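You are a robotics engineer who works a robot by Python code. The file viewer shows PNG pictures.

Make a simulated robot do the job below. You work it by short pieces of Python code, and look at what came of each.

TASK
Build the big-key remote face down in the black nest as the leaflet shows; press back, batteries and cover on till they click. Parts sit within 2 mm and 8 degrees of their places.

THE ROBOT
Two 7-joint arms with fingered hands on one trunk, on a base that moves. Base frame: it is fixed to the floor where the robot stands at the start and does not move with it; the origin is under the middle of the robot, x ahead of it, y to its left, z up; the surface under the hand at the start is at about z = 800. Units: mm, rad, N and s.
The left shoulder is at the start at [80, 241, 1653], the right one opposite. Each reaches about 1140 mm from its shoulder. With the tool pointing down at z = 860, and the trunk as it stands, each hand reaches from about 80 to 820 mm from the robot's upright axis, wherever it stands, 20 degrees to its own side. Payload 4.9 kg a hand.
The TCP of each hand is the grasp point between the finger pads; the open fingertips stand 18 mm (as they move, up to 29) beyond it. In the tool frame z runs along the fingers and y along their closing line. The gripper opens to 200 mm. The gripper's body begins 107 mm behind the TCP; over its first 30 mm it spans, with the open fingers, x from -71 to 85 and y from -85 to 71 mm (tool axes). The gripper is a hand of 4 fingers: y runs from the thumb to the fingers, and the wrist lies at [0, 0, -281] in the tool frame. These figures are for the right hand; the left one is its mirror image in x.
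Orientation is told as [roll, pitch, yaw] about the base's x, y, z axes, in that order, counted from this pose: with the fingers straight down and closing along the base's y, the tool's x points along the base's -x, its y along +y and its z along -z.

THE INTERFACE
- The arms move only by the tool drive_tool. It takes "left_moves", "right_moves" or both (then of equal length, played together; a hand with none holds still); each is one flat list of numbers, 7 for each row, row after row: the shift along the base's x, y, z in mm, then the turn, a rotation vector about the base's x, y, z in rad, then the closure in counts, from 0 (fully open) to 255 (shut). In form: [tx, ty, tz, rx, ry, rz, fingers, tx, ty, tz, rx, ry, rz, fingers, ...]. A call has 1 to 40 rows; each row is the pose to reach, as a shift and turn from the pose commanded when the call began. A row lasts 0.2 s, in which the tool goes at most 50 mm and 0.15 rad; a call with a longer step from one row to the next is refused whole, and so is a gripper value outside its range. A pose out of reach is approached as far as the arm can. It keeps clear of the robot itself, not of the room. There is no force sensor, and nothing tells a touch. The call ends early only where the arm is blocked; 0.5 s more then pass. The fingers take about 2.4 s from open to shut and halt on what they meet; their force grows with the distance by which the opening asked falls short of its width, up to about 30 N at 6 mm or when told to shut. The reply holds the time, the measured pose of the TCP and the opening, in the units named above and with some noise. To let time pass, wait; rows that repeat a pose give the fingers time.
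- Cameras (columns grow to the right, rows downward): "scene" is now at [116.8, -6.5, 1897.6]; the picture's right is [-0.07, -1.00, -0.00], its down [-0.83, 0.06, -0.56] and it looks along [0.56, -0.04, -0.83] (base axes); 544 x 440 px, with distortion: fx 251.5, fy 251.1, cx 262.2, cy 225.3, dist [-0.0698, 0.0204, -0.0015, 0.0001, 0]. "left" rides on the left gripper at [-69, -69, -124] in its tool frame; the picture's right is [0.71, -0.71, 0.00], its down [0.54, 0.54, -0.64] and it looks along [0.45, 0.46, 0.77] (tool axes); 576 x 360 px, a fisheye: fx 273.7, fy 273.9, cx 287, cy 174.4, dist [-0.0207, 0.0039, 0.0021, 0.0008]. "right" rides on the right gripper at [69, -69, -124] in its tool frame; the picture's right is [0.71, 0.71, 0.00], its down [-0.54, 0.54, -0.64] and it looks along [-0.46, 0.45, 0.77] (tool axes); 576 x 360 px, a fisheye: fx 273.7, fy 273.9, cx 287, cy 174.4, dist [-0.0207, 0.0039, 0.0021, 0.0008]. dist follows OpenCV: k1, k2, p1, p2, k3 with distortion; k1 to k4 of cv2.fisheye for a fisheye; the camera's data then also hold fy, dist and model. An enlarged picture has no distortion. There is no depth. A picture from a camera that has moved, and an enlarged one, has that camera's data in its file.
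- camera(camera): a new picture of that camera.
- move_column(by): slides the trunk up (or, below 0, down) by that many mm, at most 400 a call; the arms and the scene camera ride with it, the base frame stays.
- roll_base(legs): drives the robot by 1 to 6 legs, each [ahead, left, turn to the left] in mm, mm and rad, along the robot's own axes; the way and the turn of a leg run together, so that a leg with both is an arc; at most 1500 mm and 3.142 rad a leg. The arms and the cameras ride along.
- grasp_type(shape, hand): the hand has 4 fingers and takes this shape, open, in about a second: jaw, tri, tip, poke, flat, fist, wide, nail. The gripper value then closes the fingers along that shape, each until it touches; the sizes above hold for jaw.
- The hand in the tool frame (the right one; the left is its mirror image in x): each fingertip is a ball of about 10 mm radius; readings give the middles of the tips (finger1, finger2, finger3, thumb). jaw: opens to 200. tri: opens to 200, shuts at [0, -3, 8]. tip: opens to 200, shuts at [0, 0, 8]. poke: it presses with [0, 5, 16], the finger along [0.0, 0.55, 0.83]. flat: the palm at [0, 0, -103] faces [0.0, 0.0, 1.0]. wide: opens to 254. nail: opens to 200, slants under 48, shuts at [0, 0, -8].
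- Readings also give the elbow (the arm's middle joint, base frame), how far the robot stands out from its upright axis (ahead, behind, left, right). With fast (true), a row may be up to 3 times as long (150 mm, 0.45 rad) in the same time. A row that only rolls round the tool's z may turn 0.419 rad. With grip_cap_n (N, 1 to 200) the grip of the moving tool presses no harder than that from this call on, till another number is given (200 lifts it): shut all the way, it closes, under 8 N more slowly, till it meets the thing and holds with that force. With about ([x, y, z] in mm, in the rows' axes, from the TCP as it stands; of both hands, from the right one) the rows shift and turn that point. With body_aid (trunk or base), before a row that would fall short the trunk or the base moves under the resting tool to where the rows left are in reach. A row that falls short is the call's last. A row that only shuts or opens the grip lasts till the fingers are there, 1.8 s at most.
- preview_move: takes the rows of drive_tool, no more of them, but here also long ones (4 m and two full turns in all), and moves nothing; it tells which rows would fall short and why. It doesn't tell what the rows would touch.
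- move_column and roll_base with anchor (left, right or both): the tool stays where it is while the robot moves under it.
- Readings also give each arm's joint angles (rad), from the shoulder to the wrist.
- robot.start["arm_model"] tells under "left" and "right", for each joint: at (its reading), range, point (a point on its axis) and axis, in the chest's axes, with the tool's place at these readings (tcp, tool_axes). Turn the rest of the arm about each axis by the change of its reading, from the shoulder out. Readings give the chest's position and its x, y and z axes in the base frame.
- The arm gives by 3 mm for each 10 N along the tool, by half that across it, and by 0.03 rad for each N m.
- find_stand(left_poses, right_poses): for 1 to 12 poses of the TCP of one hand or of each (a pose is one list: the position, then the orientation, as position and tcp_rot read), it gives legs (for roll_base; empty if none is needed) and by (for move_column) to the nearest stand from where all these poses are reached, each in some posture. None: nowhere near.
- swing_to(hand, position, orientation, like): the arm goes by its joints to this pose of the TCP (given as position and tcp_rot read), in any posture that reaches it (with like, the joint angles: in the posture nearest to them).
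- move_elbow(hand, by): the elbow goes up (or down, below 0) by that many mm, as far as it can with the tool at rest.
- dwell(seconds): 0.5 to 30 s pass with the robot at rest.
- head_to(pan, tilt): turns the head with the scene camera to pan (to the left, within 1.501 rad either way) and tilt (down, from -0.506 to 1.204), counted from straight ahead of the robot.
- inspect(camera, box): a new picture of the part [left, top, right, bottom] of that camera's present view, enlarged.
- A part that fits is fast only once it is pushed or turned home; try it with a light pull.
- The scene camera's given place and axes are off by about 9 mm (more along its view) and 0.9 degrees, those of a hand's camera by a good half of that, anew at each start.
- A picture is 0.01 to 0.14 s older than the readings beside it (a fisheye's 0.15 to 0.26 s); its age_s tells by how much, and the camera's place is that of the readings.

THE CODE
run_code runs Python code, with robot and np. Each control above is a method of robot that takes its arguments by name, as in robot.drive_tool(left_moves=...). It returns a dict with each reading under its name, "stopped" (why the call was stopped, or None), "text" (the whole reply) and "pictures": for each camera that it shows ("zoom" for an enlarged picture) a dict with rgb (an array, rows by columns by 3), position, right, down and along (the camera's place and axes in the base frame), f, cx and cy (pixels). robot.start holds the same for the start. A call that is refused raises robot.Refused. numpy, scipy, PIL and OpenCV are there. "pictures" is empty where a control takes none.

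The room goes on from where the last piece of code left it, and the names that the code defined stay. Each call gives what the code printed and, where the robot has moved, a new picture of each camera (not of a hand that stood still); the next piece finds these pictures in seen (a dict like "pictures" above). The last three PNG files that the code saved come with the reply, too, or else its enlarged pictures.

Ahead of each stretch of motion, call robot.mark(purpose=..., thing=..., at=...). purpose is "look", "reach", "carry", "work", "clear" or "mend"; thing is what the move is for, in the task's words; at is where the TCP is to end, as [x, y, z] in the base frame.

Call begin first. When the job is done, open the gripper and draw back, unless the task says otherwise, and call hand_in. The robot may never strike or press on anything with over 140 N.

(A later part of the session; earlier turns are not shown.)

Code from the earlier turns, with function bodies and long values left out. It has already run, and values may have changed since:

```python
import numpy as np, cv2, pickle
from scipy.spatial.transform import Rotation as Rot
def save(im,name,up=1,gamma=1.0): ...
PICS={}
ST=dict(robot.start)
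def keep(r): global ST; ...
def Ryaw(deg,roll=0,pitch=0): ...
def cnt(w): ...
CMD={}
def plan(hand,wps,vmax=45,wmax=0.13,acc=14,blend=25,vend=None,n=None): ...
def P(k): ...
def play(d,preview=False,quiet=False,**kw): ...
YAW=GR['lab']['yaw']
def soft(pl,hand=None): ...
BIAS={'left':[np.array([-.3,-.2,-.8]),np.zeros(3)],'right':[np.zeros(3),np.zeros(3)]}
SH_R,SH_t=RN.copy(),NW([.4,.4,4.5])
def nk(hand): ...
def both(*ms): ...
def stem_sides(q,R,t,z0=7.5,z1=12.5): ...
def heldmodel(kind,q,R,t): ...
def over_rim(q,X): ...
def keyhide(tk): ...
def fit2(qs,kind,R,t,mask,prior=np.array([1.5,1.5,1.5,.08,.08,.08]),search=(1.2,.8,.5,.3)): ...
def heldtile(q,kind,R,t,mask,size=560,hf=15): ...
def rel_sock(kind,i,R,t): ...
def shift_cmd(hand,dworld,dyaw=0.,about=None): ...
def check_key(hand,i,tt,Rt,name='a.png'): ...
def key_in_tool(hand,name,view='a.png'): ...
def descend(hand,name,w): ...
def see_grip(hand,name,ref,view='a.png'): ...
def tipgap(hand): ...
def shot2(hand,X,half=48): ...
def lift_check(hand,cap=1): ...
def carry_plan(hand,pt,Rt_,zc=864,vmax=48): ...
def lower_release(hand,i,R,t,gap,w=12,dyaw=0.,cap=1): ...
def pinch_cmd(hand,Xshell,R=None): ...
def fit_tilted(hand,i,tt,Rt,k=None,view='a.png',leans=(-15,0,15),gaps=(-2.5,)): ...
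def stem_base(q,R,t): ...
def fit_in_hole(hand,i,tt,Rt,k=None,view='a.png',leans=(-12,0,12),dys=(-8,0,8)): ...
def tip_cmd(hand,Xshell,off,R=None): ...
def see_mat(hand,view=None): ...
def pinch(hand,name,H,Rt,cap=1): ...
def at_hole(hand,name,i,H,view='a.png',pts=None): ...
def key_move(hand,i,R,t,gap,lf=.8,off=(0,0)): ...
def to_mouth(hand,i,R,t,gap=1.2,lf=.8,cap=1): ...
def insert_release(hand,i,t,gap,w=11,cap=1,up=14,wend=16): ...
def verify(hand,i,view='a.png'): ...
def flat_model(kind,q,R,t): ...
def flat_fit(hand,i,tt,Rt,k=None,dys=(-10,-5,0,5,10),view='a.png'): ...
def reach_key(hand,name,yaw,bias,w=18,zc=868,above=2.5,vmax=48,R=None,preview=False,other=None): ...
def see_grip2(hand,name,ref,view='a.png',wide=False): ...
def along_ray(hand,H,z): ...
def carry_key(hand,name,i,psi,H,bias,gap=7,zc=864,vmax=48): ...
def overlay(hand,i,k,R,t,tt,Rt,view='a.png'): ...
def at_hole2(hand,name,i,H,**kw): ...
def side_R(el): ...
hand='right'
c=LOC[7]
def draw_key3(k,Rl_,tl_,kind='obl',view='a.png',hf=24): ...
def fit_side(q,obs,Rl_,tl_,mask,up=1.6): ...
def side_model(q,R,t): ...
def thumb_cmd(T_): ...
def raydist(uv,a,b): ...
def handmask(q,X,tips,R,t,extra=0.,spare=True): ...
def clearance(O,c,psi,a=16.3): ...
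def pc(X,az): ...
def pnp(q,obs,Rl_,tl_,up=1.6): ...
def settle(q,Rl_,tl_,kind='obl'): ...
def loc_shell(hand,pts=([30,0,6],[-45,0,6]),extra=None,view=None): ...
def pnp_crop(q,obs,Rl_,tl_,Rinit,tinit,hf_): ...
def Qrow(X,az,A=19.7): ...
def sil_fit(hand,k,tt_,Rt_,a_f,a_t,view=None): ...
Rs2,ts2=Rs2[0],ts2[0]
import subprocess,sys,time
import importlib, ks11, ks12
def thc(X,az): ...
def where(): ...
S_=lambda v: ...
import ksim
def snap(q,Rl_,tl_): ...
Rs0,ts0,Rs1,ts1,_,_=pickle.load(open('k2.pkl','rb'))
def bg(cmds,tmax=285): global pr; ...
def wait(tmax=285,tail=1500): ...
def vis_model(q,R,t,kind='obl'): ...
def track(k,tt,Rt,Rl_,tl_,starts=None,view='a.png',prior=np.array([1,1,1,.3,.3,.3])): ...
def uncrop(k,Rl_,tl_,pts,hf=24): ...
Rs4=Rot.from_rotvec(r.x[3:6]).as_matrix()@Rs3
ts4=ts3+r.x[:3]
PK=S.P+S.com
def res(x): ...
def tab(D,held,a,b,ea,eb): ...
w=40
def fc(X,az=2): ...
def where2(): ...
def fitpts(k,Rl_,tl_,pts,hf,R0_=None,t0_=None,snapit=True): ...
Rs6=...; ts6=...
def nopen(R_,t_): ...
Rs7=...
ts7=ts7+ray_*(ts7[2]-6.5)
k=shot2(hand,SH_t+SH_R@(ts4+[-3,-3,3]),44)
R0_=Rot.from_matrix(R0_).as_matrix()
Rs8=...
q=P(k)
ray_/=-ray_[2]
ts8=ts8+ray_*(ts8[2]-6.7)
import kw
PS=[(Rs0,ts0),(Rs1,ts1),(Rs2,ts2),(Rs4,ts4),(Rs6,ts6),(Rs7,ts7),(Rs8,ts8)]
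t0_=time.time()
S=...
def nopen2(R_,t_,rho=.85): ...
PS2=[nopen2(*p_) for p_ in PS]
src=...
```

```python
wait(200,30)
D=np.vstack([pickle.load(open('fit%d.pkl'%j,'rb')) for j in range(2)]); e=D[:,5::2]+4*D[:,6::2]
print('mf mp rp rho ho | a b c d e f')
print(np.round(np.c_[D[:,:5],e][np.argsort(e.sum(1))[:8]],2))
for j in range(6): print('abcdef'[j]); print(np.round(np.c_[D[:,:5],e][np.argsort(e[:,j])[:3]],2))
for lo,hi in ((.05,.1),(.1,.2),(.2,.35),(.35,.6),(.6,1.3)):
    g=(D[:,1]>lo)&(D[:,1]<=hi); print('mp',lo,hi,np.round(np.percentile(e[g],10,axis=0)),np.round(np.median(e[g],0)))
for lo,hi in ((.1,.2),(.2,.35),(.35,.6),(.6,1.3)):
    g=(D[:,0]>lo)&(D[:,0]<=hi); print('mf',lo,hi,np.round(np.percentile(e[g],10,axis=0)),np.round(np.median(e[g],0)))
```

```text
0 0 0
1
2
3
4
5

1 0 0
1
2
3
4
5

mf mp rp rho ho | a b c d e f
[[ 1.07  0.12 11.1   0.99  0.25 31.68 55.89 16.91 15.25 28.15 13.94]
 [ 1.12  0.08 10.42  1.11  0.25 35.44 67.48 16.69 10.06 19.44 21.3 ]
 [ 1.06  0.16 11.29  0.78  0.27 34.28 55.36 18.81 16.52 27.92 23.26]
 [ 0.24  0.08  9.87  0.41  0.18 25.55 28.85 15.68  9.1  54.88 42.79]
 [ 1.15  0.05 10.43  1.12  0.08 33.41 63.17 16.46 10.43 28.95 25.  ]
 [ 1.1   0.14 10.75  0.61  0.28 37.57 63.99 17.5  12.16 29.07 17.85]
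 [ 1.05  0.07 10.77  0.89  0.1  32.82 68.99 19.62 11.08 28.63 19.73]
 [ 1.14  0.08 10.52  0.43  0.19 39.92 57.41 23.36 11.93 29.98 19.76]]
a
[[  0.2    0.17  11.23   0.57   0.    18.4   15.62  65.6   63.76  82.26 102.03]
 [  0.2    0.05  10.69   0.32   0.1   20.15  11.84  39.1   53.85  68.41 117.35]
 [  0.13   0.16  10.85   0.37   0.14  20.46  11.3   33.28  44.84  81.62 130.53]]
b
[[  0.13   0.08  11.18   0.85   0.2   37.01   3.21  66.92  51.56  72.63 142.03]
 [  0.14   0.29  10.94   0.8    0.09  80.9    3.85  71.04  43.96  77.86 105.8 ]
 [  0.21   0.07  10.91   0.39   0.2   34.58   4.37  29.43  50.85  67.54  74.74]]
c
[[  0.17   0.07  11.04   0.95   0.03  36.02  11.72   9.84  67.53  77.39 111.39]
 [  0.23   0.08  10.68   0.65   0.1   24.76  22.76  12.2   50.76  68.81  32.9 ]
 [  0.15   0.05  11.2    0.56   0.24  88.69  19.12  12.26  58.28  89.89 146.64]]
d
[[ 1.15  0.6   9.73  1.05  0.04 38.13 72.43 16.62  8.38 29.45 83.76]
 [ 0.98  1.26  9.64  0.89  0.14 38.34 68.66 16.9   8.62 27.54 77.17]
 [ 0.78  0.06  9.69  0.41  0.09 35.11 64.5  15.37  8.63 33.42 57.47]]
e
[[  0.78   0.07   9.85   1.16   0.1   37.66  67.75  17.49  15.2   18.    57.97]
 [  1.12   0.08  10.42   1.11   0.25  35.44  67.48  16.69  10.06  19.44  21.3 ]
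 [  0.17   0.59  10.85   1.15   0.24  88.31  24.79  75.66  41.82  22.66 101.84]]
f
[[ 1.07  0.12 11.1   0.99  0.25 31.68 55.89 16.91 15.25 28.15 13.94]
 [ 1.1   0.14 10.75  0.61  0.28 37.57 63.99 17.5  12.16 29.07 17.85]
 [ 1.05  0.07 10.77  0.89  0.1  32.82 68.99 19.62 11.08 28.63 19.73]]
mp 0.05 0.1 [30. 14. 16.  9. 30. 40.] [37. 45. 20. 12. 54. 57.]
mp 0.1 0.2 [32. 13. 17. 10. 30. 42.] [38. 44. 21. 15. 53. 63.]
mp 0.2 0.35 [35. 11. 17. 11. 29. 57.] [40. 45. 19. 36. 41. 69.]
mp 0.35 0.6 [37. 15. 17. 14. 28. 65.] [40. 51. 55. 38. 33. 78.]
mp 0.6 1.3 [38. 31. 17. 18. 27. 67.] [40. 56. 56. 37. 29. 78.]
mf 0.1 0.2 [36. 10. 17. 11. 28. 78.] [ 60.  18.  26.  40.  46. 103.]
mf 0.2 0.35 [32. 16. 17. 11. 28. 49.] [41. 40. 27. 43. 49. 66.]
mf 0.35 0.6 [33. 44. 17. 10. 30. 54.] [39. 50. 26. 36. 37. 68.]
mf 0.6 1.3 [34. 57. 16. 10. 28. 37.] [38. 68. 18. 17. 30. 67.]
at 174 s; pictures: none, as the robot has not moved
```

```python
src='''
from kw import *
R0,t0=pickle.load(open('k9.pkl','rb'))[6]; rng=np.random.default_rng(int(sys.argv[1])); B=int(sys.argv[2])
p=np.c_[rng.uniform(-4.5,1,B),rng.uniform(12.6,17,B),rng.uniform(-15,-7,B),rng.uniform(-4.5,0,B)]
W=np.array([[Qt([-21.1,y,z],0,40),Qt([-21,y,z],0,40),Qt([x,y2,z],0,40),Qt([x-2,y2,z+.5],0,40)] for y,z,x,y2 in p])
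mf=np.exp(rng.uniform(np.log(.15),np.log(1.1),B)); mp=np.where(rng.random(B)<.7,rng.uniform(.07,.25,B),rng.uniform(.3,1,B))
R,t,f,_,b=run(W,R0,t0,mf,mp,10.2,.85,.1,speed=.13,settle=800)
pickle.dump((np.c_[p,mf,mp,f,t-c,np.degrees(np.arctan2(R[:,1,2],R[:,0,2])),R[:,2,2],R[:,2,1]],R,t),open('fit%s.pkl'%sys.argv[1],'wb'))
'''
open('kw2.py','w').write(src); bg([['kw2.py',0,500],['kw2.py',1,500]],280)
D=np.vstack([pickle.load(open('fit%d.pkl'%j,'rb'))[0] for j in range(2)])
for lo in (-15,-13,-11,-9):
    for zl,zh in ((12.6,14),(14,15.5),(15.5,17)):
        for yl,yh in ((-4.5,-2.5),(-2.5,1)):
            g=(D[:,2]>lo)&(D[:,2]<lo+2)&(D[:,1]>zl)&(D[:,1]<zh)&((D[:,0]+D[:,3])/2>yl)&((D[:,0]+D[:,3])/2<yh); pc_=lambda j,r=0:np.round(np.percentile(D[g,j],[10,50,90]),r)
            print(lo,zl,yl,g.sum(),'f',pc_(6,1),'az',pc_(10),'up',pc_(11,2),'roll',pc_(12,2),'t',np.round(np.median(D[g,7:10],0),1))
```

```text
0 0 
1 0 
-15 12.6 -4.5 20 f [0.3 1.5 3.1] az [-44. -13.   2.] up [-0.44 -0.13  0.5 ] roll [0.31 0.49 0.8 ] t [-5.3 -1.3  7.1]
-15 12.6 -2.5 53 f [0.3 1.  2. ] az [-32. -21.   4.] up [-0.47 -0.34  0.5 ] roll [0.3  0.44 0.72] t [-5.7 -1.9  8.6]
-15 14 -4.5 23 f [0.6 1.2 3.1] az [-46.  -4.   5.] up [-0.54 -0.14  0.49] roll [0.25 0.53 0.81] t [-4.9 -1.7  6.8]
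-15 14 -2.5 71 f [0.2 0.6 2.4] az [-45. -24.  -1.] up [-0.47 -0.3  -0.13] roll [0.33 0.43 0.65] t [-5.7 -1.7  8.3]
-15 15.5 -4.5 33 f [0.9 2.  2.6] az [-47. -45.  -4.] up [-0.52 -0.18 -0.14] roll [0.25 0.5  0.53] t [-4.8  1.5  7. ]
-15 15.5 -2.5 57 f [0.2 0.5 1.7] az [-45. -23.  -3.] up [-0.54 -0.34  0.38] roll [0.27 0.4  0.66] t [-5.7 -1.5  8.6]
-13 12.6 -4.5 31 f [0.5 2.  4.1] az [-45.  -8.  11.] up [-0.47  0.03  0.49] roll [0.06 0.52 0.79] t [-5.1 -1.1  7.2]
-13 12.6 -2.5 46 f [0.3 1.5 2.9] az [-35. -12.   9.] up [-0.49 -0.1   0.49] roll [0.3  0.44 0.82] t [-5.3 -1.7  7.7]
-13 14 -4.5 20 f [0.6 2.  3.9] az [-49. -12.   7.] up [-0.46 -0.03  0.5 ] roll [0.36 0.45 0.77] t [-5.1 -1.9  7.5]
-13 14 -2.5 43 f [0.6 1.3 2.6] az [-33. -23.   2.] up [-0.54 -0.35  0.47] roll [0.25 0.37 0.62] t [-5.9 -1.5  8.8]
-13 15.5 -4.5 37 f [1.  2.  3.8] az [-47. -13.   1.] up [-0.55 -0.23  0.47] roll [0.27 0.45 0.7 ] t [-5.3 -1.6  8.3]
-13 15.5 -2.5 64 f [0.3 0.9 3.4] az [-46. -23.   0.] up [-0.49 -0.38  0.47] roll [0.33 0.45 0.81] t [-5.6 -1.8  8.8]
-11 12.6 -4.5 29 f [0.3 0.9 3.2] az [-22.   6.  14.] up [-0.54  0.47  0.49] roll [0.25 0.62 0.71] t [-4.6 -1.7  1.1]
-11 12.6 -2.5 45 f [1.4 2.6 3.5] az [-37. -21.  17.] up [-0.55 -0.42  0.48] roll [0.   0.36 0.67] t [-5.5 -1.4  9.1]
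-11 14 -4.5 30 f [0.5 2.4 5.5] az [-52.  -1.  11.] up [-0.53  0.34  0.49] roll [0.   0.45 0.81] t [-5.1 -1.6  4.8]
-11 14 -2.5 61 f [1.2 2.4 4.2] az [-44. -22.   5.] up [-0.56 -0.43  0.49] roll [0.25 0.37 0.68] t [-5.7 -1.4  9. ]
-11 15.5 -4.5 26 f [1.2 3.8 5.2] az [-57. -30.   4.] up [-0.52  0.04  0.49] roll [0.   0.41 0.75] t [-5.7  0.5  6.9]
-11 15.5 -2.5 54 f [0.8 2.  4.4] az [-49. -22.   0.] up [-0.53 -0.32  0.47] roll [0.3  0.4  0.81] t [-5.7 -1.4  8.7]
-9 12.6 -4.5 23 f [0.8 3.  4.9] az [-30.   7.  15.] up [-0.74  0.44  0.49] roll [0.   0.62 0.78] t [-4.4 -2.1  1.3]
-9 12.6 -2.5 58 f [2.2 4.  5.1] az [-47. -27.  15.] up [-0.72 -0.42  0.47] roll [0.   0.2  0.64] t [-6.1 -1.4 10. ]
-9 14 -4.5 20 f [0.7 2.5 5.8] az [-45.   0.  10.] up [-0.72  0.44  0.5 ] roll [0.05 0.61 0.81] t [-4.9 -0.8  1.7]
-9 14 -2.5 72 f [0.7 3.5 5.1] az [-70. -25.   3.] up [-0.83 -0.46  0.47] roll [0.   0.27 0.73] t [-5.9 -1.4  9.3]
-9 15.5 -4.5 36 f [1.7 3.2 6. ] az [-80.  -7.  14.] up [-0.78  0.3   0.5 ] roll [0.   0.43 0.69] t [-4.7 -0.7  6.5]
-9 15.5 -2.5 48 f [0.9 2.9 5.3] az [-43. -28.   6.] up [-0.64 -0.24  0.48] roll [0.11 0.41 0.79] t [-5.2 -0.7  8.1]
at 174 s; pictures: none, as the robot has not moved
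```

```python
src='''
from kw import *
import ksim
R0,t0=pickle.load(open(sys.argv[3] if len(sys.argv)>3 and __name__=='__main__' else 'kcur.pkl','rb')); S=ksim.Sim('obl',[R0],[t0],.25); X=t0+(S.P+S.com)@R0.T
def path(p):
    T=p.reshape(-1,3); d=T[-2]-T[-1]; d=d/np.linalg.norm(d)*1.5+[0,0,2]; T=np.vstack([T[0]+[0,0,.1],T,T[-1]+d]); return np.array([Qt(t,90,40) for t in T])
def ok(W):
    s=np.linspace(0,1,6)[:,None]; b=balls(W)[:,1]
    return all(clear(a+(e-a)*s).min()>.4 for a,e in zip(b,b[1:])) and np.linalg.norm(X-b[0],axis=1).min()>10.6
def sample(rng):
    while 1:
        az=rng.uniform(0,2*np.pi); el=rng.uniform(0,1.1); n=np.array([np.cos(az)*np.cos(el),np.sin(az)*np.cos(el),np.sin(el)]); a=X[rng.integers(len(X))]+n*16
        while np.linalg.norm(X-a,axis=1).min()>11.2: a-=n*.3
        az2=az+np.pi+rng.normal()*.7; e2=rng.uniform(-.6,.4); d=lambda az,e:np.array([np.cos(az)*np.cos(e),np.sin(az)*np.cos(e),np.sin(e)])
        b=a+d(az2,e2)*rng.uniform(3,10); b[2]=max(b[2],12.8); e=b+d(az2+rng.normal()*.6,e2*.5+rng.normal()*.35)*rng.uniform(2,10); e[2]=max(e[2],12.8); p=np.r_[a-c,b-c,e-c]
        if ok(path(p)) and np.linalg.norm(X[:,None]-[b,e],axis=2).min()<7: return p
def ens(PP,rng,noise=0.,**k):
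    B=len(PP); W=np.array([path(p) for p in PP])+noise*rng.normal(size=(B,1,6))*[.6,.6,.5,0,0,0]; mf=np.exp(rng.uniform(np.log(.17),np.log(1.1),B)); mp=np.where(rng.random(B)<.75,rng.uniform(.06,.25,B),rng.uniform(.3,1,B))
    R,t,f,tr,b=run(W,R0,t0,mf,mp,rng.uniform(9.8,10.6,B),rng.uniform(.4,1.1,B),rng.uniform(0,.25,B),speed=.17,settle=700,**k)
    return np.c_[PP,mf,mp,f,t-c,R[:,:,2],R[:,:,1]],tr
if __name__=='__main__':
    rng=np.random.default_rng(int(sys.argv[1])); out=[]
    for it in range(int(sys.argv[2])):
        out.append(ens(np.array([sample(rng) for _ in range(400)]),rng)[0]); pickle.dump(np.vstack(out),open('br%s.pkl'%sys.argv[1],'wb'))
'''
pickle.dump(PS2[6],open('kcur.pkl','wb')); open('kw3.py','w').write(src); bg([['kw3.py',0,6],['kw3.py',1,6]],290)
```

```text
0 None 
1 None
at 174 s; pictures: none, as the robot has not moved
```

```python
wait(290)
D=np.vstack([pickle.load(open('br%d.pkl'%j,'rb')) for j in (0,1)]); up=D[:,17]; f=D[:,11]; flat=(np.abs(D[:,20])<.1)&(np.abs(up)<.4)
print(len(D),np.histogram(up,[-1,-.5,-.1,.2,.5,.7,.85,.93,1.01])[0],np.histogram(up[f<1.5],[-1,-.5,-.1,.2,.5,.7,.85,.93,1.01])[0],flat.sum(),(flat&(f<1.5)).sum())
Z=D[:,[0,1,2,3,4,5,6,7,8]]/[3,3,2,2.5,2.5,1.8,3,3,2]; Wt=np.exp(-.5*(((Z**2).sum(1)[:,None]+(Z**2).sum(1)[None]-2*Z@Z.T)))
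for nm,g in (('upright',(up>.75)&(f<2.5)),('flat',flat&(f<2.5))):
    sc=Wt@g/(Wt.sum(1)+1); print(nm,g.sum())
    for j in [j for j in np.argsort(-sc) if g[j]][:14]: print(round(sc[j],2),round(Wt[j].sum()),np.round(D[j,:9]).astype(int).tolist(),np.round(D[j,9:],1).tolist())
```

```text
0 0 
1 0 
4800 [ 269 1697 1714  868  118   53   15   55] [ 31 253 228 169  15   3   1   9] 258 21
upright 29
0.26 3 [13, 6, 16, 4, 7, 18, -4, 1, 20] [0.3, 0.9, 1.3, -4.9, 1.1, 1.7, 0.4, -0.0, 0.9, -0.8, -0.4, 0.3]
0.22 5 [1, -12, 23, -3, -8, 21, -12, -6, 20] [1.0, 0.1, 1.2, -5.3, 3.4, 2.3, 0.1, -0.0, 1.0, -0.5, -0.8, 0.0]
0.21 4 [-1, -14, 23, -5, -11, 20, -11, -5, 16] [0.5, 0.1, 1.7, -4.4, 7.9, 3.4, 0.2, -0.3, 0.9, -0.9, -0.5, 0.1]
0.2 6 [2, -10, 24, -4, -8, 20, -9, -5, 18] [0.4, 0.1, 2.1, 4.7, 14.2, 2.2, -0.0, -0.0, 1.0, -0.4, -0.9, -0.0]
0.2 6 [3, -14, 21, -6, -10, 20, -7, -8, 21] [1.0, 0.1, 0.4, -8.4, 3.6, 3.9, 0.5, -0.1, 0.9, -0.6, -0.7, 0.2]
0.19 4 [16, 5, 13, 9, 3, 13, 12, -3, 13] [0.9, 0.2, 1.8, -12.8, 2.5, 4.0, 0.3, -0.3, 0.9, -0.8, -0.6, 0.0]
0.19 14 [16, 2, 13, 12, 5, 13, 6, 9, 13] [1.0, 0.2, 1.6, -9.8, 3.9, 3.2, 0.2, -0.2, 1.0, -0.8, -0.6, 0.0]
0.17 8 [1, -15, 21, -5, -11, 19, -10, -9, 21] [0.9, 0.1, 0.3, -8.9, 4.9, 3.5, 0.3, -0.2, 0.9, -0.8, -0.6, 0.2]
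0.16 18 [16, 2, 13, 10, 5, 13, 7, 8, 13] [0.3, 0.2, 0.9, -16.4, -1.2, 2.2, 0.0, 0.0, 1.0, -0.5, -0.9, 0.0]
0.16 8 [16, 5, 14, 8, 9, 13, 6, 10, 13] [0.7, 0.1, 1.2, -10.1, 2.8, 2.8, 0.1, -0.1, 1.0, -0.8, -0.6, 0.0]
0.16 6 [16, 7, 13, 10, 3, 13, 5, -3, 16] [0.4, 0.2, 2.1, -22.6, -1.3, 2.2, 0.0, 0.0, 1.0, -0.2, -1.0, 0.0]
0.15 16 [16, 6, 13, 9, 2, 14, 1, 3, 13] [0.4, 0.2, 2.1, -23.1, -2.9, 2.2, -0.0, 0.0, 1.0, -0.7, -0.7, 0.0]
0.14 13 [16, 5, 13, 11, 5, 15, 6, 7, 14] [0.9, 0.4, 1.7, -9.7, 3.7, 3.2, 0.2, -0.2, 1.0, -0.8, -0.7, 0.0]
0.14 22 [16, 6, 13, 10, 5, 13, 2, 4, 13] [0.4, 0.1, 1.6, -15.9, -2.2, 2.2, -0.0, 0.0, 1.0, -0.3, -1.0, 0.0]
flat 58
0.44 1 [15, 8, 13, 10, 7, 13, 6, 14, 18] [0.2, 0.3, 1.4, -13.4, -1.5, 6.5, 0.6, -0.7, 0.3, -0.8, -0.6, 0.0]
0.34 3 [7, -4, 22, -1, -4, 22, -10, -4, 25] [0.2, 0.6, 1.6, -15.7, 2.9, 6.5, 0.6, -0.7, 0.3, -0.8, -0.6, 0.0]
0.34 3 [5, -7, 23, -3, -5, 21, -11, -1, 23] [0.2, 0.2, 1.0, -12.2, 7.5, 6.5, 0.5, -0.8, 0.3, -0.8, -0.6, 0.0]
0.29 2 [-13, 0, 22, -10, 0, 21, -3, -1, 15] [0.3, 0.2, 2.2, 15.2, -1.4, 10.2, 0.7, -0.6, -0.3, -0.7, -0.7, 0.0]
0.27 3 [5, -7, 24, -1, -9, 21, -8, -5, 23] [0.2, 1.0, 1.8, -11.2, 5.1, 6.5, 0.6, -0.7, 0.3, -0.8, -0.6, 0.0]
0.25 3 [-1, 0, 25, -7, -5, 21, -11, -9, 19] [0.2, 0.2, 2.0, 15.5, 1.0, 6.5, 0.8, -0.4, 0.3, -0.5, -0.9, -0.0]
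0.24 5 [16, 1, 13, 10, 1, 14, 5, -6, 17] [0.7, 0.8, 2.2, -11.3, -1.4, 6.6, 0.6, -0.7, 0.3, -0.8, -0.7, 0.0]
0.23 5 [13, 12, 13, 11, 6, 13, 6, 0, 17] [0.2, 0.1, 0.4, -13.2, -1.9, 6.5, 0.6, -0.7, 0.3, -0.8, -0.7, 0.0]
0.22 5 [6, -9, 22, 4, -7, 22, -5, -10, 20] [0.2, 0.7, 1.3, -9.9, 3.8, 7.5, 0.6, -0.8, 0.2, -0.8, -0.6, 0.0]
0.21 7 [13, -3, 17, 9, -5, 18, 1, -6, 21] [0.2, 0.5, 1.0, -12.0, 5.5, 7.0, 0.5, -0.8, 0.3, -0.8, -0.6, 0.0]
0.2 8 [14, -4, 16, 8, -3, 18, 0, -2, 20] [0.3, 0.4, 2.0, -11.9, 5.4, 7.9, 0.6, -0.8, 0.1, -0.8, -0.6, 0.0]
0.19 7 [15, 0, 14, 9, 3, 14, 8, -2, 16] [0.2, 0.1, 2.0, -25.4, -1.2, 6.5, 0.6, -0.7, 0.3, -0.8, -0.6, 0.0]
0.19 6 [9, -8, 19, 1, -7, 20, -6, 0, 22] [0.2, 0.3, 1.2, -11.0, 9.5, 8.3, 0.5, -0.8, 0.1, -0.8, -0.5, 0.0]
0.19 7 [8, -3, 21, 2, -7, 19, -3, -11, 21] [0.2, 0.5, 2.4, -10.7, -0.1, 7.0, 0.6, -0.8, 0.3, -0.8, -0.6, 0.0]
at 174 s; pictures: none, as the robot has not moved
```

```python
src='''
from kw3 import *
def score(D):
    n=D.shape[1]-12; f,up,lz=D[:,n+2],D[:,n+8],D[:,n+11]; t=D[:,n+3:n+6]
    return np.where(up>.9,1,np.where(up>.75,.75,np.where((np.abs(lz)<.1)&(up>0),.35,np.where(up<-.45,-.6,.25*up))))-.2*np.maximum(0,f-1.)-.03*np.maximum(0,np.linalg.norm(t-[-6,2,2],axis=1)-10),up
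if __name__=='__main__':
    mode=sys.argv[1]; rng=np.random.default_rng(len(mode))
    M0={'a':[2,-14,21.5, -5,-10.5,19.5, -10,-8,20.5],'bb':[16.5,3,13.2, 10.5,5,13.2, 5.5,7,13.5]}
    if os.path.exists('cem8_%s.pkl'%mode): m,C=pickle.load(open('cem8_%s.pkl'%mode,'rb'))
    else: m=np.array(M0[mode],float); C=np.diag(np.array([2,2,1.2]*3)**2.)
    for it in range(int(sys.argv[2])):
        PP=[]
        while len(PP)<100:
            p=rng.multivariate_normal(m,C)
            if ok(path(p)): PP.append(p)
        PP=np.array(PP); D,_=ens(np.repeat(PP,4,0),rng,1.); s,up=score(D); s=s.reshape(-1,4).mean(1); j=np.argsort(-s)[:18]; E=PP[j]; C=.55*C+.4*((E-m).T@(E-m))/len(E); m=E.mean(0); g=up>.85
        print(it,round(s.mean(),2),round(s[j].mean(),2),'up',round(g.mean(),2),'down',round((up<-.45).mean(),2),'f',round(np.median(D[:,-10]),1),np.round(m,1).tolist(),np.round(np.median(D[g,-9:-6],0),1) if g.any() else '',flush=True); pickle.dump((m,C),open('cem8_%s.pkl'%mode,'wb'))
'''
open('kw4.py','w').write(src); bg([['kw4.py','a',8],['kw4.py','bb',8]],290)
```

```text
0 None 0 0.18 0.51 up 0.17 down 0.0 f 0.7 [2.8, -14.5, 21.7, -5.6, -9.9, 20.5, -11.1, -7.5, 20.1] [-8.7  4.2  3.4]
1 0.25 0.61 up 0.24 down 0.0 f 0.6 [3.6, -15.2, 22.2, -5.3, -10.2, 20.9, -10.9, -7.5, 19.8] [-8.3  4.2  3.2]
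2 0.28 0.61 up 0.24 down 0.0 f 0.7 [4.3, -15.4, 21.7, -4.9, -9.7, 21.2, -12.0, -7.1, 19.7] [-8.6  4.2  3.2]

1 None 0 0.06 0.58 up 0.24 down 0.0 f 2.0 [17.7, 2.7, 13.3, 10.4, 5.8, 13.2, 5.2, 7.5, 13.8] [-13.7  -0.1   2.2]
1 0.22 0.7 up 0.3 down 0.0 f 1.4 [18.2, 2.7, 13.2, 9.9, 6.8, 13.4, 4.8, 7.7, 14.5] [-11.8  -0.2   2.2]
2 0.25 0.66 up 0.31 down 0.0 f 1.3 [19.0, 2.1, 13.3, 9.5, 6.7, 13.4, 4.2, 7.4, 14.8] [-10.8  -0.    2.2]
at 174 s; pictures: none, as the robot has not moved
```

```python
wait(295,1100)
```

```text
0 None 0 0.18 0.51 up 0.17 down 0.0 f 0.7 [2.8, -14.5, 21.7, -5.6, -9.9, 20.5, -11.1, -7.5, 20.1] [-8.7  4.2  3.4]
1 0.25 0.61 up 0.24 down 0.0 f 0.6 [3.6, -15.2, 22.2, -5.3, -10.2, 20.9, -10.9, -7.5, 19.8] [-8.3  4.2  3.2]
2 0.28 0.61 up 0.24 down 0.0 f 0.7 [4.3, -15.4, 21.7, -4.9, -9.7, 21.2, -12.0, -7.1, 19.7] [-8.6  4.2  3.2]
3 0.38 0.73 up 0.34 down 0.0 f 0.6 [4.6, -14.9, 21.7, -5.3, -9.7, 21.1, -13.1, -6.5, 19.5] [-8.5  4.4  3.2]
4 0.4 0.77 up 0.36 down 0.0 f 0.6 [4.3, -14.8, 21.8, -5.0, -9.6, 21.0, -14.1, -5.9, 19.5] [-8.2  4.6  3.2]
5 0.44 0.78 up 0.4 down 0.0 f 0.6 [4.4, -14.6, 21.5, -5.0, -9.4, 21.4, -14.0, -5.7, 19.2] [-8.2  4.6  3.2]

1 None 0 0.06 0.58 up 0.24 down 0.0 f 2.0 [17.7, 2.7, 13.3, 10.4, 5.8, 13.2, 5.2, 7.5, 13.8] [-13.7  -0.1   2.2]
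1 0.22 0.7 up 0.3 down 0.0 f 1.4 [18.2, 2.7, 13.2, 9.9, 6.8, 13.4, 4.8, 7.7, 14.5] [-11.8  -0.2   2.2]
2 0.25 0.66 up 0.31 down 0.0 f 1.3 [19.0, 2.1, 13.3, 9.5, 6.7, 13.4, 4.2, 7.4, 14.8] [-10.8  -0.    2.2]
3 0.38 0.85 up 0.43 down 0.0 f 1.2 [19.9, 1.6, 13.2, 8.4, 7.2, 13.5, 3.6, 7.9, 15.2] [-11.2   0.1   2.2]
4 0.4 0.77 up 0.42 down 0.0 f 1.2 [20.1, 1.3, 13.1, 8.4, 7.0, 13.4, 4.0, 8.0, 15.4] [-11.4  -0.1   2.2]
5 0.46 0.83 up 0.47 down 0.0 f 1.2 [20.9, 1.1, 13.0, 7.3, 7.3, 13.2, 3.4, 8.5, 15.9] [-11.7   0.3   2.2]
6 0.58 0.91 up 0.58 down 0.0 f 1.0 [21.5, 0.7, 13.1, 6.9, 7.7, 13.1, 3.4, 8.6, 16.1] [-12.1  -0.2   2.2]

at 174 s; pictures: none, as the robot has not moved
```

```python
wait(200,260)
import kw3,kw4
for mode in ('a','bb'):
    m_,C_=pickle.load(open('cem8_%s.pkl'%mode,'rb')); print(mode,np.round(m_,1),np.round(np.sqrt(np.diag(C_)),1))
    D,tr_=kw3.ens(np.repeat(m_[None],150,0),np.random.default_rng(1),.7,trace=True); up=D[:,17]
    for lo,hi in ((.15,.25),(.25,.4),(.4,.65),(.65,1.2)):
        g=(D[:,9]>lo)&(D[:,9]<=hi); b=g&(up<.85); print(lo,g.sum(),'upright',round((up[g]>.85).mean(),2),'f',np.round(np.percentile(D[g,11],[50,90]),1),'else',np.round(np.median(D[b,12:],0),1) if b.any() else '')
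    g=up>.85
    for j,b,R1,t1 in tr_[::3]: print(j,np.round(b[:,1].mean(0)-c,1),np.round(np.percentile(R1[:,2,2],[10,50,90]),2),np.round(np.median(t1[g],0)-c,1),np.round(np.median(R1[g,:,2],0),2),np.round(np.median(R1[g,:,1],0),2))
```

```text
0 0 4, 21.4, -14.0, -5.7, 19.2] [-8.2  4.6  3.2]
6 0.5 0.81 up 0.46 down 0.0 f 0.5 [4.2, -14.5, 21.4, -4.7, -9.3, 21.4, -14.4, -5.6, 19.3] [-8.1  4.7  3.2]
7 0.48 0.81 up 0.43 down 0.0 f 0.5 [3.8, -14.7, 21.1, -4.8, -9.3, 21.4, -15.4, -5.2, 19.1] [-8.   4.8  3.2]

1 0 3, 7.3, 13.2, 3.4, 8.5, 15.9] [-11.7   0.3   2.2]
6 0.58 0.91 up 0.58 down 0.0 f 1.0 [21.5, 0.7, 13.1, 6.9, 7.7, 13.1, 3.4, 8.6, 16.1] [-12.1  -0.2   2.2]
7 0.52 0.85 up 0.51 down 0.0 f 1.1 [21.8, 0.8, 13.0, 7.0, 7.8, 13.2, 3.1, 8.3, 16.0] [-11.4   0.5   2.2]

a [  3.8 -14.7  21.1  -4.8  -9.3  21.4 -15.4  -5.2  19.1] [1.1 0.9 0.7 1.2 0.9 0.8 1.9 1.1 0.8]
0.15 16 upright 0.06 f [0.2 0.5] else [-4.1  8.7  6.   0.3 -0.9  0.2 -0.8 -0.1  0.5]
0.25 46 upright 0.22 f [0.2 1.3] else [-4.5  8.5  6.2  0.3 -0.9  0.3 -0.9 -0.1  0.5]
0.4 44 upright 0.84 f [0.3 0.7] else [-5.2  6.6  4.9  0.5 -0.6  0.7 -0.8 -0.2  0.4]
0.65 44 upright 1.0 f [0.9 2.6] else 
0 [  3.8 -14.7  21.2] [-0.14 -0.13 -0.13] [-4.8  1.9  6.8] [ 0.71 -0.69 -0.13] [-0.57 -0.67  0.48]
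1 [  1.8 -13.5  21.1] [-0.14 -0.14 -0.13] [-4.8  1.9  6.7] [ 0.7  -0.7  -0.14] [-0.57 -0.67  0.47]
1 [ -1.4 -11.5  21.2] [-0.01  0.08  0.28] [-5.7  3.1  6.3] [ 0.75 -0.65  0.15] [-0.62 -0.66  0.44]
2 [-4.7 -9.5 21.3] [0.16 0.37 0.6 ] [-6.8  4.1  5.4] [ 0.73 -0.49  0.47] [-0.66 -0.63  0.43]
2 [-8.2 -8.2 20.7] [0.19 0.59 0.82] [-7.2  4.6  4.5] [ 0.59 -0.37  0.72] [-0.75 -0.59  0.35]
2 [-11.7  -6.8  20. ] [0.23 0.83 0.93] [-7.4  4.8  3.5] [ 0.37 -0.23  0.9 ] [-0.82 -0.54  0.23]
2 [-15.2  -5.5  19.2] [0.24 0.93 0.98] [-7.3  5.   3. ] [ 0.23 -0.15  0.96] [-0.86 -0.5   0.11]
3 [-14.3  -5.8  21.1] [0.24 0.92 0.98] [-7.3  4.9  3. ] [ 0.26 -0.12  0.96] [-0.86 -0.5   0.15]
bb [21.8  0.8 13.   7.   7.8 13.2  3.1  8.3 16. ] [1.5 1.  0.3 1.6 1.2 0.4 1.5 1.5 0.9]
0.15 16 upright 0.25 f [0.7 0.7] else [-5.  -2.3  0.7  0.9 -0.   0.5 -0.4 -0.5  0.8]
0.25 46 upright 0.46 f [0.8 1.9] else [-5.4 -1.6  1.5  0.9 -0.   0.5 -0.4 -0.6  0.7]
0.4 44 upright 0.89 f [1.  1.6] else [-6.5  1.4  5.3  0.7 -0.5  0.5 -0.6 -0.7  0.3]
0.65 44 upright 0.89 f [1.3 1.8] else [-6.9  3.3  5.2  0.6 -0.6  0.6 -0.7 -0.7  0.1]
0 [21.8  0.8 13.1] [-0.14 -0.13 -0.13] [-4.8  1.9  6.8] [ 0.71 -0.69 -0.13] [-0.57 -0.67  0.48]
1 [19.6  1.8 12.9] [-0.14 -0.14 -0.14] [-4.8  1.9  6.8] [ 0.7  -0.7  -0.14] [-0.57 -0.67  0.47]
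1 [16.2  3.4 12.9] [-0.14 -0.14 -0.14] [-4.8  1.9  6.8] [ 0.7  -0.7  -0.14] [-0.57 -0.67  0.47]
1 [13.1  5.3 13.2] [-0.05  0.1   0.2 ] [-6.1  2.6  6.5] [ 0.81 -0.56  0.14] [-0.56 -0.68  0.47]
1 [ 9.8  7.2 13.4] [0.25 0.44 0.8 ] [-8.8  2.8  5.9] [ 0.74 -0.41  0.53] [-0.62 -0.7   0.26]
2 [ 6.6  8.3 14.1] [0.43 0.77 0.99] [-11.    1.2   4. ] [ 0.37 -0.13  0.92] [-0.66 -0.71  0.05]
3 [ 3.6  8.6 16.1] [0.49 0.94 1.  ] [-11.7   0.3   3.4] [ 0.24 -0.12  0.96] [-0.72 -0.69  0.  ]
at 174 s; pictures: none, as the robot has not moved
```

```python
T_=np.array(ST[hand+'_fingertips']); FO=T_[1].copy(); print(FO)
def fc(X,az=2):
    R_=Rot.from_rotvec(SH_R[:,1]*np.radians(2)).as_matrix()@Ryaw(az-90+np.degrees(YAW)); return tip_cmd(hand,c+np.array(X),FO,R_),R_,cnt(w)
BIAS[hand][0]=np.array([-.4,3.9,-.7])
pl=soft(plan(hand,[fc((19,4,15)),fc((18,2.3,13.1)),fc((12.3,5.6,13.))],vmax=2.8,wmax=.03,acc=2.5,blend=1.5))
play({hand:pl},quiet=True); print(len(pl)); tt,Rt=where2()
k=shot2(hand,SH_t+SH_R@(ts8+[2,-2,2]),44); draw_key3(k,Rs8,ts8,hf=22)
```

```text
[ 1.7 29.   7.9]
9
shell seen off by [-0.82  0.57 -0.84] [-0.02 -0.06  0.18] {'n': 498, 'med': 0.033, 'inl': 0.97}
bias [1.11 4.16 0.48] [ 0.   -0.07 -0.31]
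finger [14.7   3.21 14.59] [-0.9 29.8  7.5] thumb [-44.61   2.06  14.89]
at 176 s; pictures: scene, right, a.png
```

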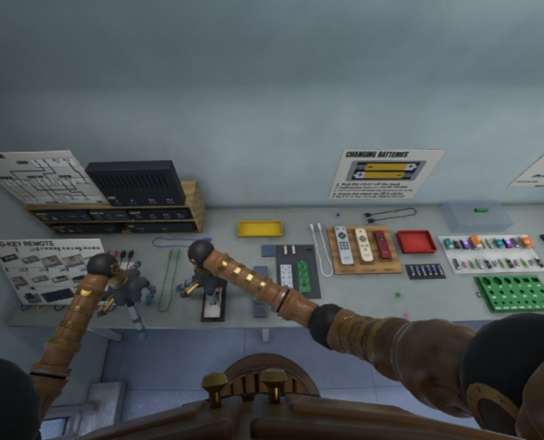

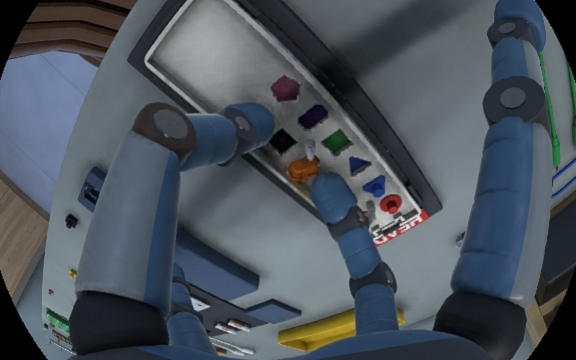

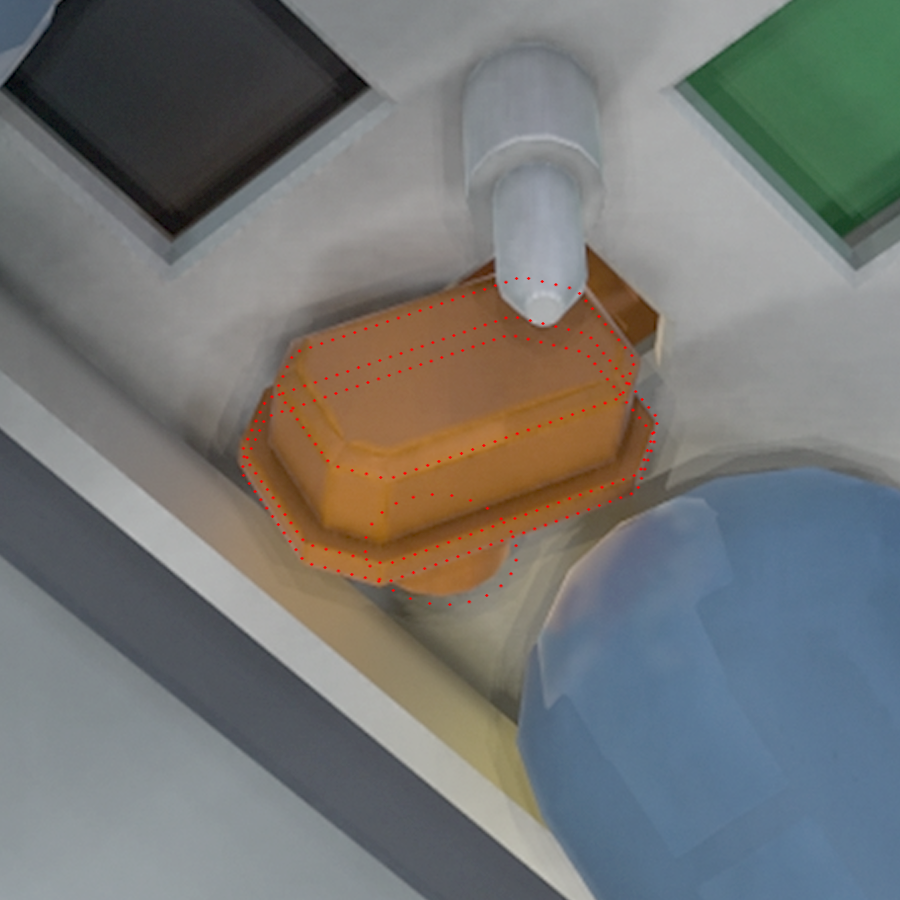

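```python
src=open('kw.py').read()
src=src.replace("kk=1.5,two=False,marks=()):","kk=1.5,two=False,marks=(),rc=12.4,off=3.1,mc=.2,stiff=1.):")
src=src.replace("+[(1,z3,bb(rp),bb(mp),kk)]+([(0,z3,bb(rp),bb(mp),kk)] if two else [])","+[(1,z3,bb(rp),bb(mp),bb(kk)),(1,o2*bb(off)[:,None],bb(rc),bb(mc),bb(kk))]+([(0,z3,bb(rp),bb(mp),bb(kk)),(0,o1*bb(off)[:,None],bb(rc),bb(mc),bb(kk))] if two else [])").replace("bb(mf),6.)","bb(mf),bb(6.))").replace("np.maximum(0,kk*(pen-.3*vn))","np.maximum(0,kk[m]*(pen-.3*vn))").replace("np.zeros((B,5,3,3))","np.zeros((B,7,3,3))").replace("np.stack([K1,K2,","np.stack([K1*stiff,K2*stiff,")
open('kx.py','w').write(src)
src='''
from kx import *
K=pickle.load(open('k9.pkl','rb')); rng=np.random.default_rng(int(sys.argv[1]))
E=[(np.array([Qr([15.2,-4.7,26],20,16.6),Qr([15.2,-4.7,24.7],20,16.6),Qr([15.3,-3.1,22.7],20,16.6),Qr([11.5,-2.6,21.7],19,16.6),Qr([11.5,-4,26],19,16.6)]),False),
   (np.array([Qr([2.2,-5.2,25],17,13.9),Qr([2.2,-5.2,22.2],17,13.9),Qr([-2.2,2.7,19.5],22,13.9),Qr([-2.2,2,25],22,13.9)]),False),
   (np.array([Qt([-.5,-13.4,21.4],23,8.2),Qt([-.5,-13.2,21.4],23,8.2),Qt([3.1,-4.5,22.4],14,8),Qt([5.4,1.1,22.5],12.5,7.7)]),True),
   (np.array([Qt([15.6,-.4,16],2,30),Qt([15.5,-.4,15.8],182,30),Qt([12.3,6.2,15.8],182,30)])[[1,1,2]]+np.array([[0,0,.1,0,0,0],[0]*6,[0]*6]),True),
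   (np.array([Qt([14.9,-3.1,14.15],182,30),Qt([14.9,-3,14.15],182,30),Qt([12.7,7,13.6],182,30)]),True),
   (np.array([Qt([13.4,7.2,14],182,30),Qt([13.3,7.2,14],182,30),Qt([12,7.5,14],182,30),Qt([14.1,9.6,17],182,30)]),True)]
B=int(sys.argv[2]); lu=lambda a,b:np.exp(rng.uniform(np.log(a),np.log(b),B)); mf=lu(.12,1.); mc=lu(.04,1.); mp=lu(.1,1.2); rc=rng.uniform(11.5,13,B); off=rng.uniform(1.5,3.5,B); kk=lu(.08,2); out=[]
for j,(Q,keep) in enumerate(E):
    W=np.repeat(Q[None],B,0)+rng.normal(size=(B,1,6))*[.3,.3,.3,0,0,0]; R1,t1=K[j+1]
    R,t,f,_,b=run(W,*K[j],mf,mp,10.,.85,.1,keep=keep,two=j<2,speed=.15,settle=900 if j==5 else 450,rc=rc,off=off,mc=mc,kk=kk,stiff=2.)
    out+=[np.array([np.degrees(Rot.from_matrix(r@R1.T).magnitude()) for r in R]),np.linalg.norm(t-t1,axis=1)]; print(j,flush=True)
pickle.dump(np.c_[mf,mc,mp,rc,off,kk,np.array(out).T],open('fit%s.pkl'%sys.argv[1],'wb'))
'''
open('kx1.py','w').write(src); bg([['kx1.py',0,400],['kx1.py',1,400]],280)
```

```text
0 0 0
1
2
3
4
5

1 0 0
1
2
3
4
5
at 176 s; pictures: none, as the robot has not moved
```

```python
wait(250,30)
D=np.vstack([pickle.load(open('fit%d.pkl'%j,'rb')) for j in range(2)]); e=D[:,6::2]+4*D[:,7::2]
print('mf mc mp rc off kk | a b c d e f')
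print(np.round(np.c_[D[:,:6],e][np.argsort(e[:,:5].sum(1))[:8]],2))
for j in range(6): print('abcdef'[j]); print(np.round(np.c_[D[:,:6],e][np.argsort(e[:,j])[:3]],2))
for nm,col,ed in (('mf',0,(.1,.2,.35,.6,1.1)),('mc',1,(.03,.1,.2,.4,1.1)),('kk',5,(.05,.2,.6,2))):
    for lo,hi in zip(ed,ed[1:]):
        g=(D[:,col]>lo)&(D[:,col]<=hi); print(nm,lo,hi,np.round(np.percentile(e[g],10,axis=0)),np.round(np.median(e[g],0)))
```

```text
0 0 0
1
2
3
4
5

1 0 0
1
2
3
4
5

mf mc mp rc off kk | a b c d e f
[[  0.16   0.1    0.82  11.87   1.55   0.28  20.59   8.25  17.73  12.14  55.49 103.41]
 [  0.18   0.13   0.18  12.08   1.57   0.14  35.11   7.06  19.54  11.35  44.36  99.17]
 [  0.17   0.07   0.77  12.03   1.98   0.17  23.51  10.12  16.64  11.93  56.33  56.38]
 [  0.18   0.07   0.16  12.28   1.94   0.25  25.62   4.97  20.5   13.82  58.24  96.19]
 [  0.18   0.08   0.91  11.61   2.09   0.66  28.47  10.71  17.81  28.5   38.65  69.39]
 [  0.17   0.13   0.13  12.     2.48   0.22  36.92  13.19  19.03  12.4   43.7   74.73]
 [  0.2    0.05   0.7   11.65   2.82   0.9   24.12  14.57  21.56  26.63  45.25 100.89]
 [  0.24   0.08   0.39  12.14   1.74   0.25  31.38  13.95  19.01  13.22  61.1   47.87]]
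a
[[  0.16   0.4    0.12  12.51   1.56   0.21  10.92   4.52  73.78  49.7   68.19 100.78]
 [  0.16   0.25   0.16  12.36   3.04   0.66  12.71  13.37  68.48  21.51  57.3  101.32]
 [  0.3    0.04   0.13  12.57   2.72   1.72  15.99  42.75  62.95  13.14  57.45  85.15]]
b
[[  0.18   0.11   0.19  12.53   1.59   0.19  83.49   2.61  67.19  12.54  64.03  68.41]
 [  0.13   0.1    0.41  12.71   2.65   0.09  35.21   2.62  64.46  10.76  54.09 102.03]
 [  0.15   0.08   0.34  12.24   1.6    0.13  25.41   3.09  68.57  13.03  75.96  93.38]]
c
[[ 0.4   0.06  0.32 12.36  1.54  0.43 35.77 42.23 16.47 56.19 61.46 25.84]
 [ 0.17  0.07  0.77 12.03  1.98  0.17 23.51 10.12 16.64 11.93 56.33 56.38]
 [ 0.93  0.41  0.21 11.53  2.12  0.12 38.04 64.51 17.34 10.24 33.46 79.65]]
d
[[ 0.53  0.07  0.55 12.97  2.59  0.48 32.54 46.39 50.77  8.48 63.11 54.88]
 [ 0.39  0.05  0.55 12.38  1.63  0.14 37.43 42.73 19.22  8.62 64.07 56.72]
 [ 0.53  0.04  0.14 12.07  2.37  1.21 36.73 48.79 18.83  8.93 31.24 49.6 ]]
e
[[  0.54   0.14   0.14  11.58   2.01   0.09  37.7   50.35  21.64  10.35  19.33  53.17]
 [  0.64   0.76   0.15  11.99   2.62   0.11  39.17  59.74 100.63  11.2   20.55  77.64]
 [  0.12   0.14   0.17  11.63   2.92   0.18  47.06  14.3   66.44  10.41  23.41 101.98]]
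f
[[ 0.27  0.04  1.11 12.61  2.44  1.87 25.29 44.61 64.29 57.04 52.87  4.46]
 [ 0.51  0.07  0.83 12.8   2.14  1.68 31.55 46.18 56.4  51.46 59.32  5.07]
 [ 0.36  0.06  0.19 12.11  1.85  1.4  26.59 42.79 63.12 55.13 59.14  6.27]]
mf 0.1 0.2 [24.  5. 46. 11. 40. 65.] [ 36.  12.  69.  40.  49. 100.]
mf 0.2 0.35 [24. 14. 30. 10. 43. 49.] [37. 41. 67. 31. 51. 65.]
mf 0.35 0.6 [30. 43. 20. 10. 37. 56.] [37. 48. 60. 28. 43. 69.]
mf 0.6 1.1 [37. 50. 18. 10. 29. 48.] [38. 62. 51. 19. 34. 77.]
mc 0.03 0.1 [25. 12. 19. 10. 31. 46.] [37. 44. 49. 12. 47. 66.]
mc 0.1 0.2 [26. 10. 19. 10. 34. 51.] [37. 44. 59. 22. 46. 69.]
mc 0.2 0.4 [28. 10. 46. 11. 34. 57.] [38. 45. 67. 31. 46. 72.]
mc 0.4 1.1 [29. 12. 56. 16. 33. 61.] [38. 57. 70. 37. 43. 76.]
kk 0.05 0.2 [34. 11. 18. 10. 32. 48.] [38. 46. 60. 15. 43. 66.]
kk 0.2 0.6 [26. 11. 19. 10. 34. 57.] [38. 44. 62. 27. 45. 71.]
kk 0.6 2 [24. 11. 49. 11. 33. 53.] [36. 45. 64. 34. 45. 72.]
at 176 s; pictures: none, as the robot has not moved
```

```python
src=open('kw3.py').read()
src=src.replace("clear(a+(e-a)*s).min()>.4","clear(a+(e-a)*s).min()>2.4").replace(">10.6",">12.4").replace("min()>11.2","min()>13").replace("+n*16","+n*18").replace("12.8)","14.7)").replace(".min()<7",".min()<9")
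src=src.replace("mf=np.exp(rng.uniform(np.log(.17),np.log(1.1),B)); mp=np.where(rng.random(B)<.75,rng.uniform(.06,.25,B),rng.uniform(.3,1,B))","mf=np.where(rng.random(B)<.7,rng.uniform(.13,.26,B),rng.uniform(.26,.7,B)); mp=rng.uniform(.05,.25,B)").replace("rng.uniform(9.8,10.6,B),rng.uniform(.4,1.1,B),rng.uniform(0,.25,B),speed=.17,settle=700,","rng.uniform(11.7,12.4,B),rng.uniform(.5,1.1,B),rng.uniform(0,.2,B),speed=.17,settle=700,kk=.45,")
open('kw3.py','w').write(src); bg([['kw3.py',0,6],['kw3.py',1,6]],290)
```

```text
0 None 
1 None
at 176 s; pictures: none, as the robot has not moved
```

```python
wait(290)
def report(n=12):
    global D
    D=np.vstack([pickle.load(open('br%d.pkl'%j,'rb')) for j in (0,1)]); up=D[:,17]; f=D[:,11]; flat=(np.abs(D[:,20])<.1)&(np.abs(up)<.4)
    print(len(D),np.histogram(up,[-1,-.5,-.1,.2,.5,.7,.85,.93,1.01])[0],flat.sum())
    Z=D[:,:9]/[3,3,2,2.5,2.5,1.8,3,3,2]; Wt=np.exp(-.5*(((Z**2).sum(1)[:,None]+(Z**2).sum(1)[None]-2*Z@Z.T)))
    for nm,g in (('upright',(up>.75)&(f<2)),('flat',flat&(f<2))):
        sc=Wt@g/(Wt.sum(1)+1.5); print(nm,g.sum())
        for j in [j for j in np.argsort(-sc) if g[j]][:n]: print(round(sc[j],2),round(Wt[j].sum()),np.round(D[j,:9]).astype(int).tolist(),np.round(D[j,9:],1).tolist())
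report()
```

```text
0 0 
1 0 
4800 [ 106 2121 1574  885   70   14    9   14] 102
upright 22
0.25 3 [1, -11, 27, -4, -5, 22, -11, -3, 19] [0.2, 0.2, 1.7, -3.9, 4.5, 2.6, 0.4, -0.3, 0.9, -0.9, -0.1, 0.4]
0.22 3 [-9, -16, 22, -5, -9, 20, -11, -3, 19] [0.2, 0.1, 1.4, 15.5, 30.4, 2.2, -0.0, -0.0, 1.0, -0.5, 0.8, 0.0]
0.16 6 [1, -12, 26, -4, -8, 21, -10, -2, 22] [0.6, 0.2, 1.9, -8.4, 3.0, 3.8, 0.4, -0.2, 0.9, -0.7, -0.6, 0.2]
0.15 7 [17, -3, 15, 14, 0, 15, 10, 7, 15] [0.2, 0.1, 1.2, -28.3, -2.1, 2.2, -0.0, 0.0, 1.0, 0.3, -1.0, 0.0]
0.14 6 [4, -13, 23, -2, -12, 23, -7, -6, 18] [0.4, 0.1, 1.8, -5.7, 5.3, 3.2, 0.3, -0.2, 0.9, -0.9, -0.3, 0.2]
0.13 9 [17, -3, 15, 12, 2, 15, 5, 9, 15] [0.2, 0.1, 1.6, -48.7, 1.0, 2.2, -0.0, 0.0, 1.0, 1.0, -0.1, 0.0]
0.13 6 [-6, -17, 23, -8, -14, 22, -8, -4, 19] [0.2, 0.1, 1.6, 9.6, 27.3, 2.2, -0.0, -0.0, 1.0, -0.7, 0.7, -0.0]
0.1 14 [15, 9, 16, 10, 3, 15, 1, 0, 15] [0.2, 0.1, 1.9, -4.2, 7.3, 4.4, 0.4, -0.2, 0.9, -0.8, -0.5, 0.2]
0.1 13 [16, 1, 15, 7, 1, 15, 4, 7, 15] [0.2, 0.2, 1.7, -44.3, -3.9, 2.2, -0.0, -0.0, 1.0, -1.0, 0.1, 0.0]
0.1 14 [17, 3, 15, 11, 4, 15, 2, 2, 16] [0.2, 0.1, 1.0, -32.6, 0.4, 2.2, 0.0, 0.0, 1.0, -0.6, -0.8, 0.0]
0.09 10 [12, 13, 16, 4, 7, 16, 2, 0, 15] [0.2, 0.2, 1.6, -4.4, 6.5, 3.5, 0.3, -0.4, 0.8, -0.9, -0.3, 0.2]
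0.08 14 [17, 6, 15, 14, 6, 15, 9, 1, 15] [0.5, 0.2, 1.4, -21.9, -2.4, 2.3, 0.0, -0.0, 1.0, -0.4, -0.9, -0.0]
flat 76
0.33 2 [6, -7, 25, -3, -3, 24, -8, 1, 27] [0.5, 0.2, 0.9, -7.7, 1.8, 6.6, 0.7, -0.7, 0.3, -0.7, -0.7, 0.0]
0.3 3 [10, -5, 21, 4, -5, 21, -4, -2, 27] [0.2, 0.2, 0.6, -12.3, 5.9, 6.5, 0.6, -0.7, 0.3, -0.8, -0.6, 0.0]
0.26 2 [15, -2, 17, 6, -2, 19, 6, -9, 22] [0.2, 0.2, 1.0, -15.4, 4.0, 6.4, 0.6, -0.7, 0.4, -0.8, -0.6, 0.0]
0.26 4 [-18, -8, 20, -10, -3, 18, -5, 0, 18] [0.2, 0.1, 1.3, 4.9, -3.0, 10.2, 0.9, -0.2, -0.3, -0.2, -1.0, 0.0]
0.26 4 [5, -9, 26, -3, -6, 21, -10, -4, 18] [0.2, 0.2, 2.0, 30.3, 26.1, 6.5, 0.3, -0.9, 0.3, -0.9, -0.4, 0.0]
0.24 4 [0, 6, 23, 1, -2, 21, -2, -12, 21] [0.2, 0.1, 1.6, -4.5, 14.3, 8.1, 0.9, -0.4, 0.1, -0.4, -0.9, -0.0]
0.23 3 [-20, -1, 18, -12, -4, 17, -3, -3, 16] [0.2, 0.2, 0.9, 18.5, -10.1, 10.2, 0.4, 0.9, -0.3, 0.9, -0.4, 0.0]
0.23 3 [8, -1, 23, -1, -4, 23, -9, -6, 18] [0.1, 0.1, 1.6, 10.2, -1.5, 10.0, 0.9, 0.3, -0.3, 0.3, -1.0, -0.0]
0.22 5 [8, -4, 23, -1, -6, 22, -8, -10, 21] [0.2, 0.1, 1.3, 3.1, 22.6, 10.2, 0.9, 0.2, -0.3, 0.2, -1.0, 0.0]
0.22 3 [0, 2, 26, 1, -6, 22, 4, -11, 21] [0.2, 0.1, 1.2, -9.9, 9.4, 7.0, 0.6, -0.7, 0.3, -0.8, -0.6, 0.0]
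0.21 3 [13, -1, 19, 6, 0, 18, 1, 3, 24] [0.2, 0.2, 1.1, -12.2, 4.2, 6.5, 0.7, -0.7, 0.3, -0.7, -0.7, 0.0]
0.21 5 [12, -3, 20, 2, -5, 21, -6, -4, 25] [0.2, 0.1, 1.0, -8.0, 1.9, 6.6, 0.6, -0.7, 0.3, -0.7, -0.7, 0.0]
at 176 s; pictures: none, as the robot has not moved
```

```python
BIAS[hand][0]=np.array([-1.,4.,-1.2]); w=40
p1,R1,_=pc((-1,0,38),5); p0,Rc,g=CMD[hand]
robot.mark(purpose='mend',thing='orange key',at=[float(x) for x in p1])
pl=soft(plan(hand,[(p0+[2,0,10],None,g),(p1,R1,g)],vmax=9,wmax=.05,acc=5,blend=4)); play({hand:pl},quiet=True)
r=keep(robot.grasp_type(shape='nail',hand='right')); print(ST['right_fingertips'],ST['right_gripper_width'],ST['clock'])
play({hand:[(p1,R1,cnt(32))]}); print(ST['right_fingertips'],ST['right_gripper_width'],ST['clock'])
p=robot.camera(camera='right')['pictures']['right']; save(p['rgb'],'b.png',up=2,gamma=.7)
k=shot2(hand,p1+[0,0,0],70); save(PICS[k]['rgb'],'a.png',up=1.6,gamma=.7)
```

```text
[[142.4, 0.1, -10.7], [0.0, 108.9, 8.6], [-145.5, -0.6, -12.5], [0.7, -110.1, 8.4]] 190.5 178.4
right t 182.0 pos [872.5 174.1 859.7] err [ 0.27  0.74 -1.24] rpy [ -0.11  -0.23 -88.24] rerr [-0.23  0.11 -0.  ] w 31.8 q [-0.168, 0.318, -0.805, 1.461, 0.229, -1.682, 0.944] chestz 1551.6
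  tips [[139.3, -0.4, -6.9], [0.4, 24.5, -8.2], [-145.2, -0.1, -12.0], [0.5, -26.1, -8.2]]
[[139.3, -0.4, -6.9], [0.4, 24.5, -8.2], [-145.2, -0.1, -12.0], [0.5, -26.1, -8.2]] 31.8 182.0
at 182 s; pictures: scene, right, b.png, a.png
```

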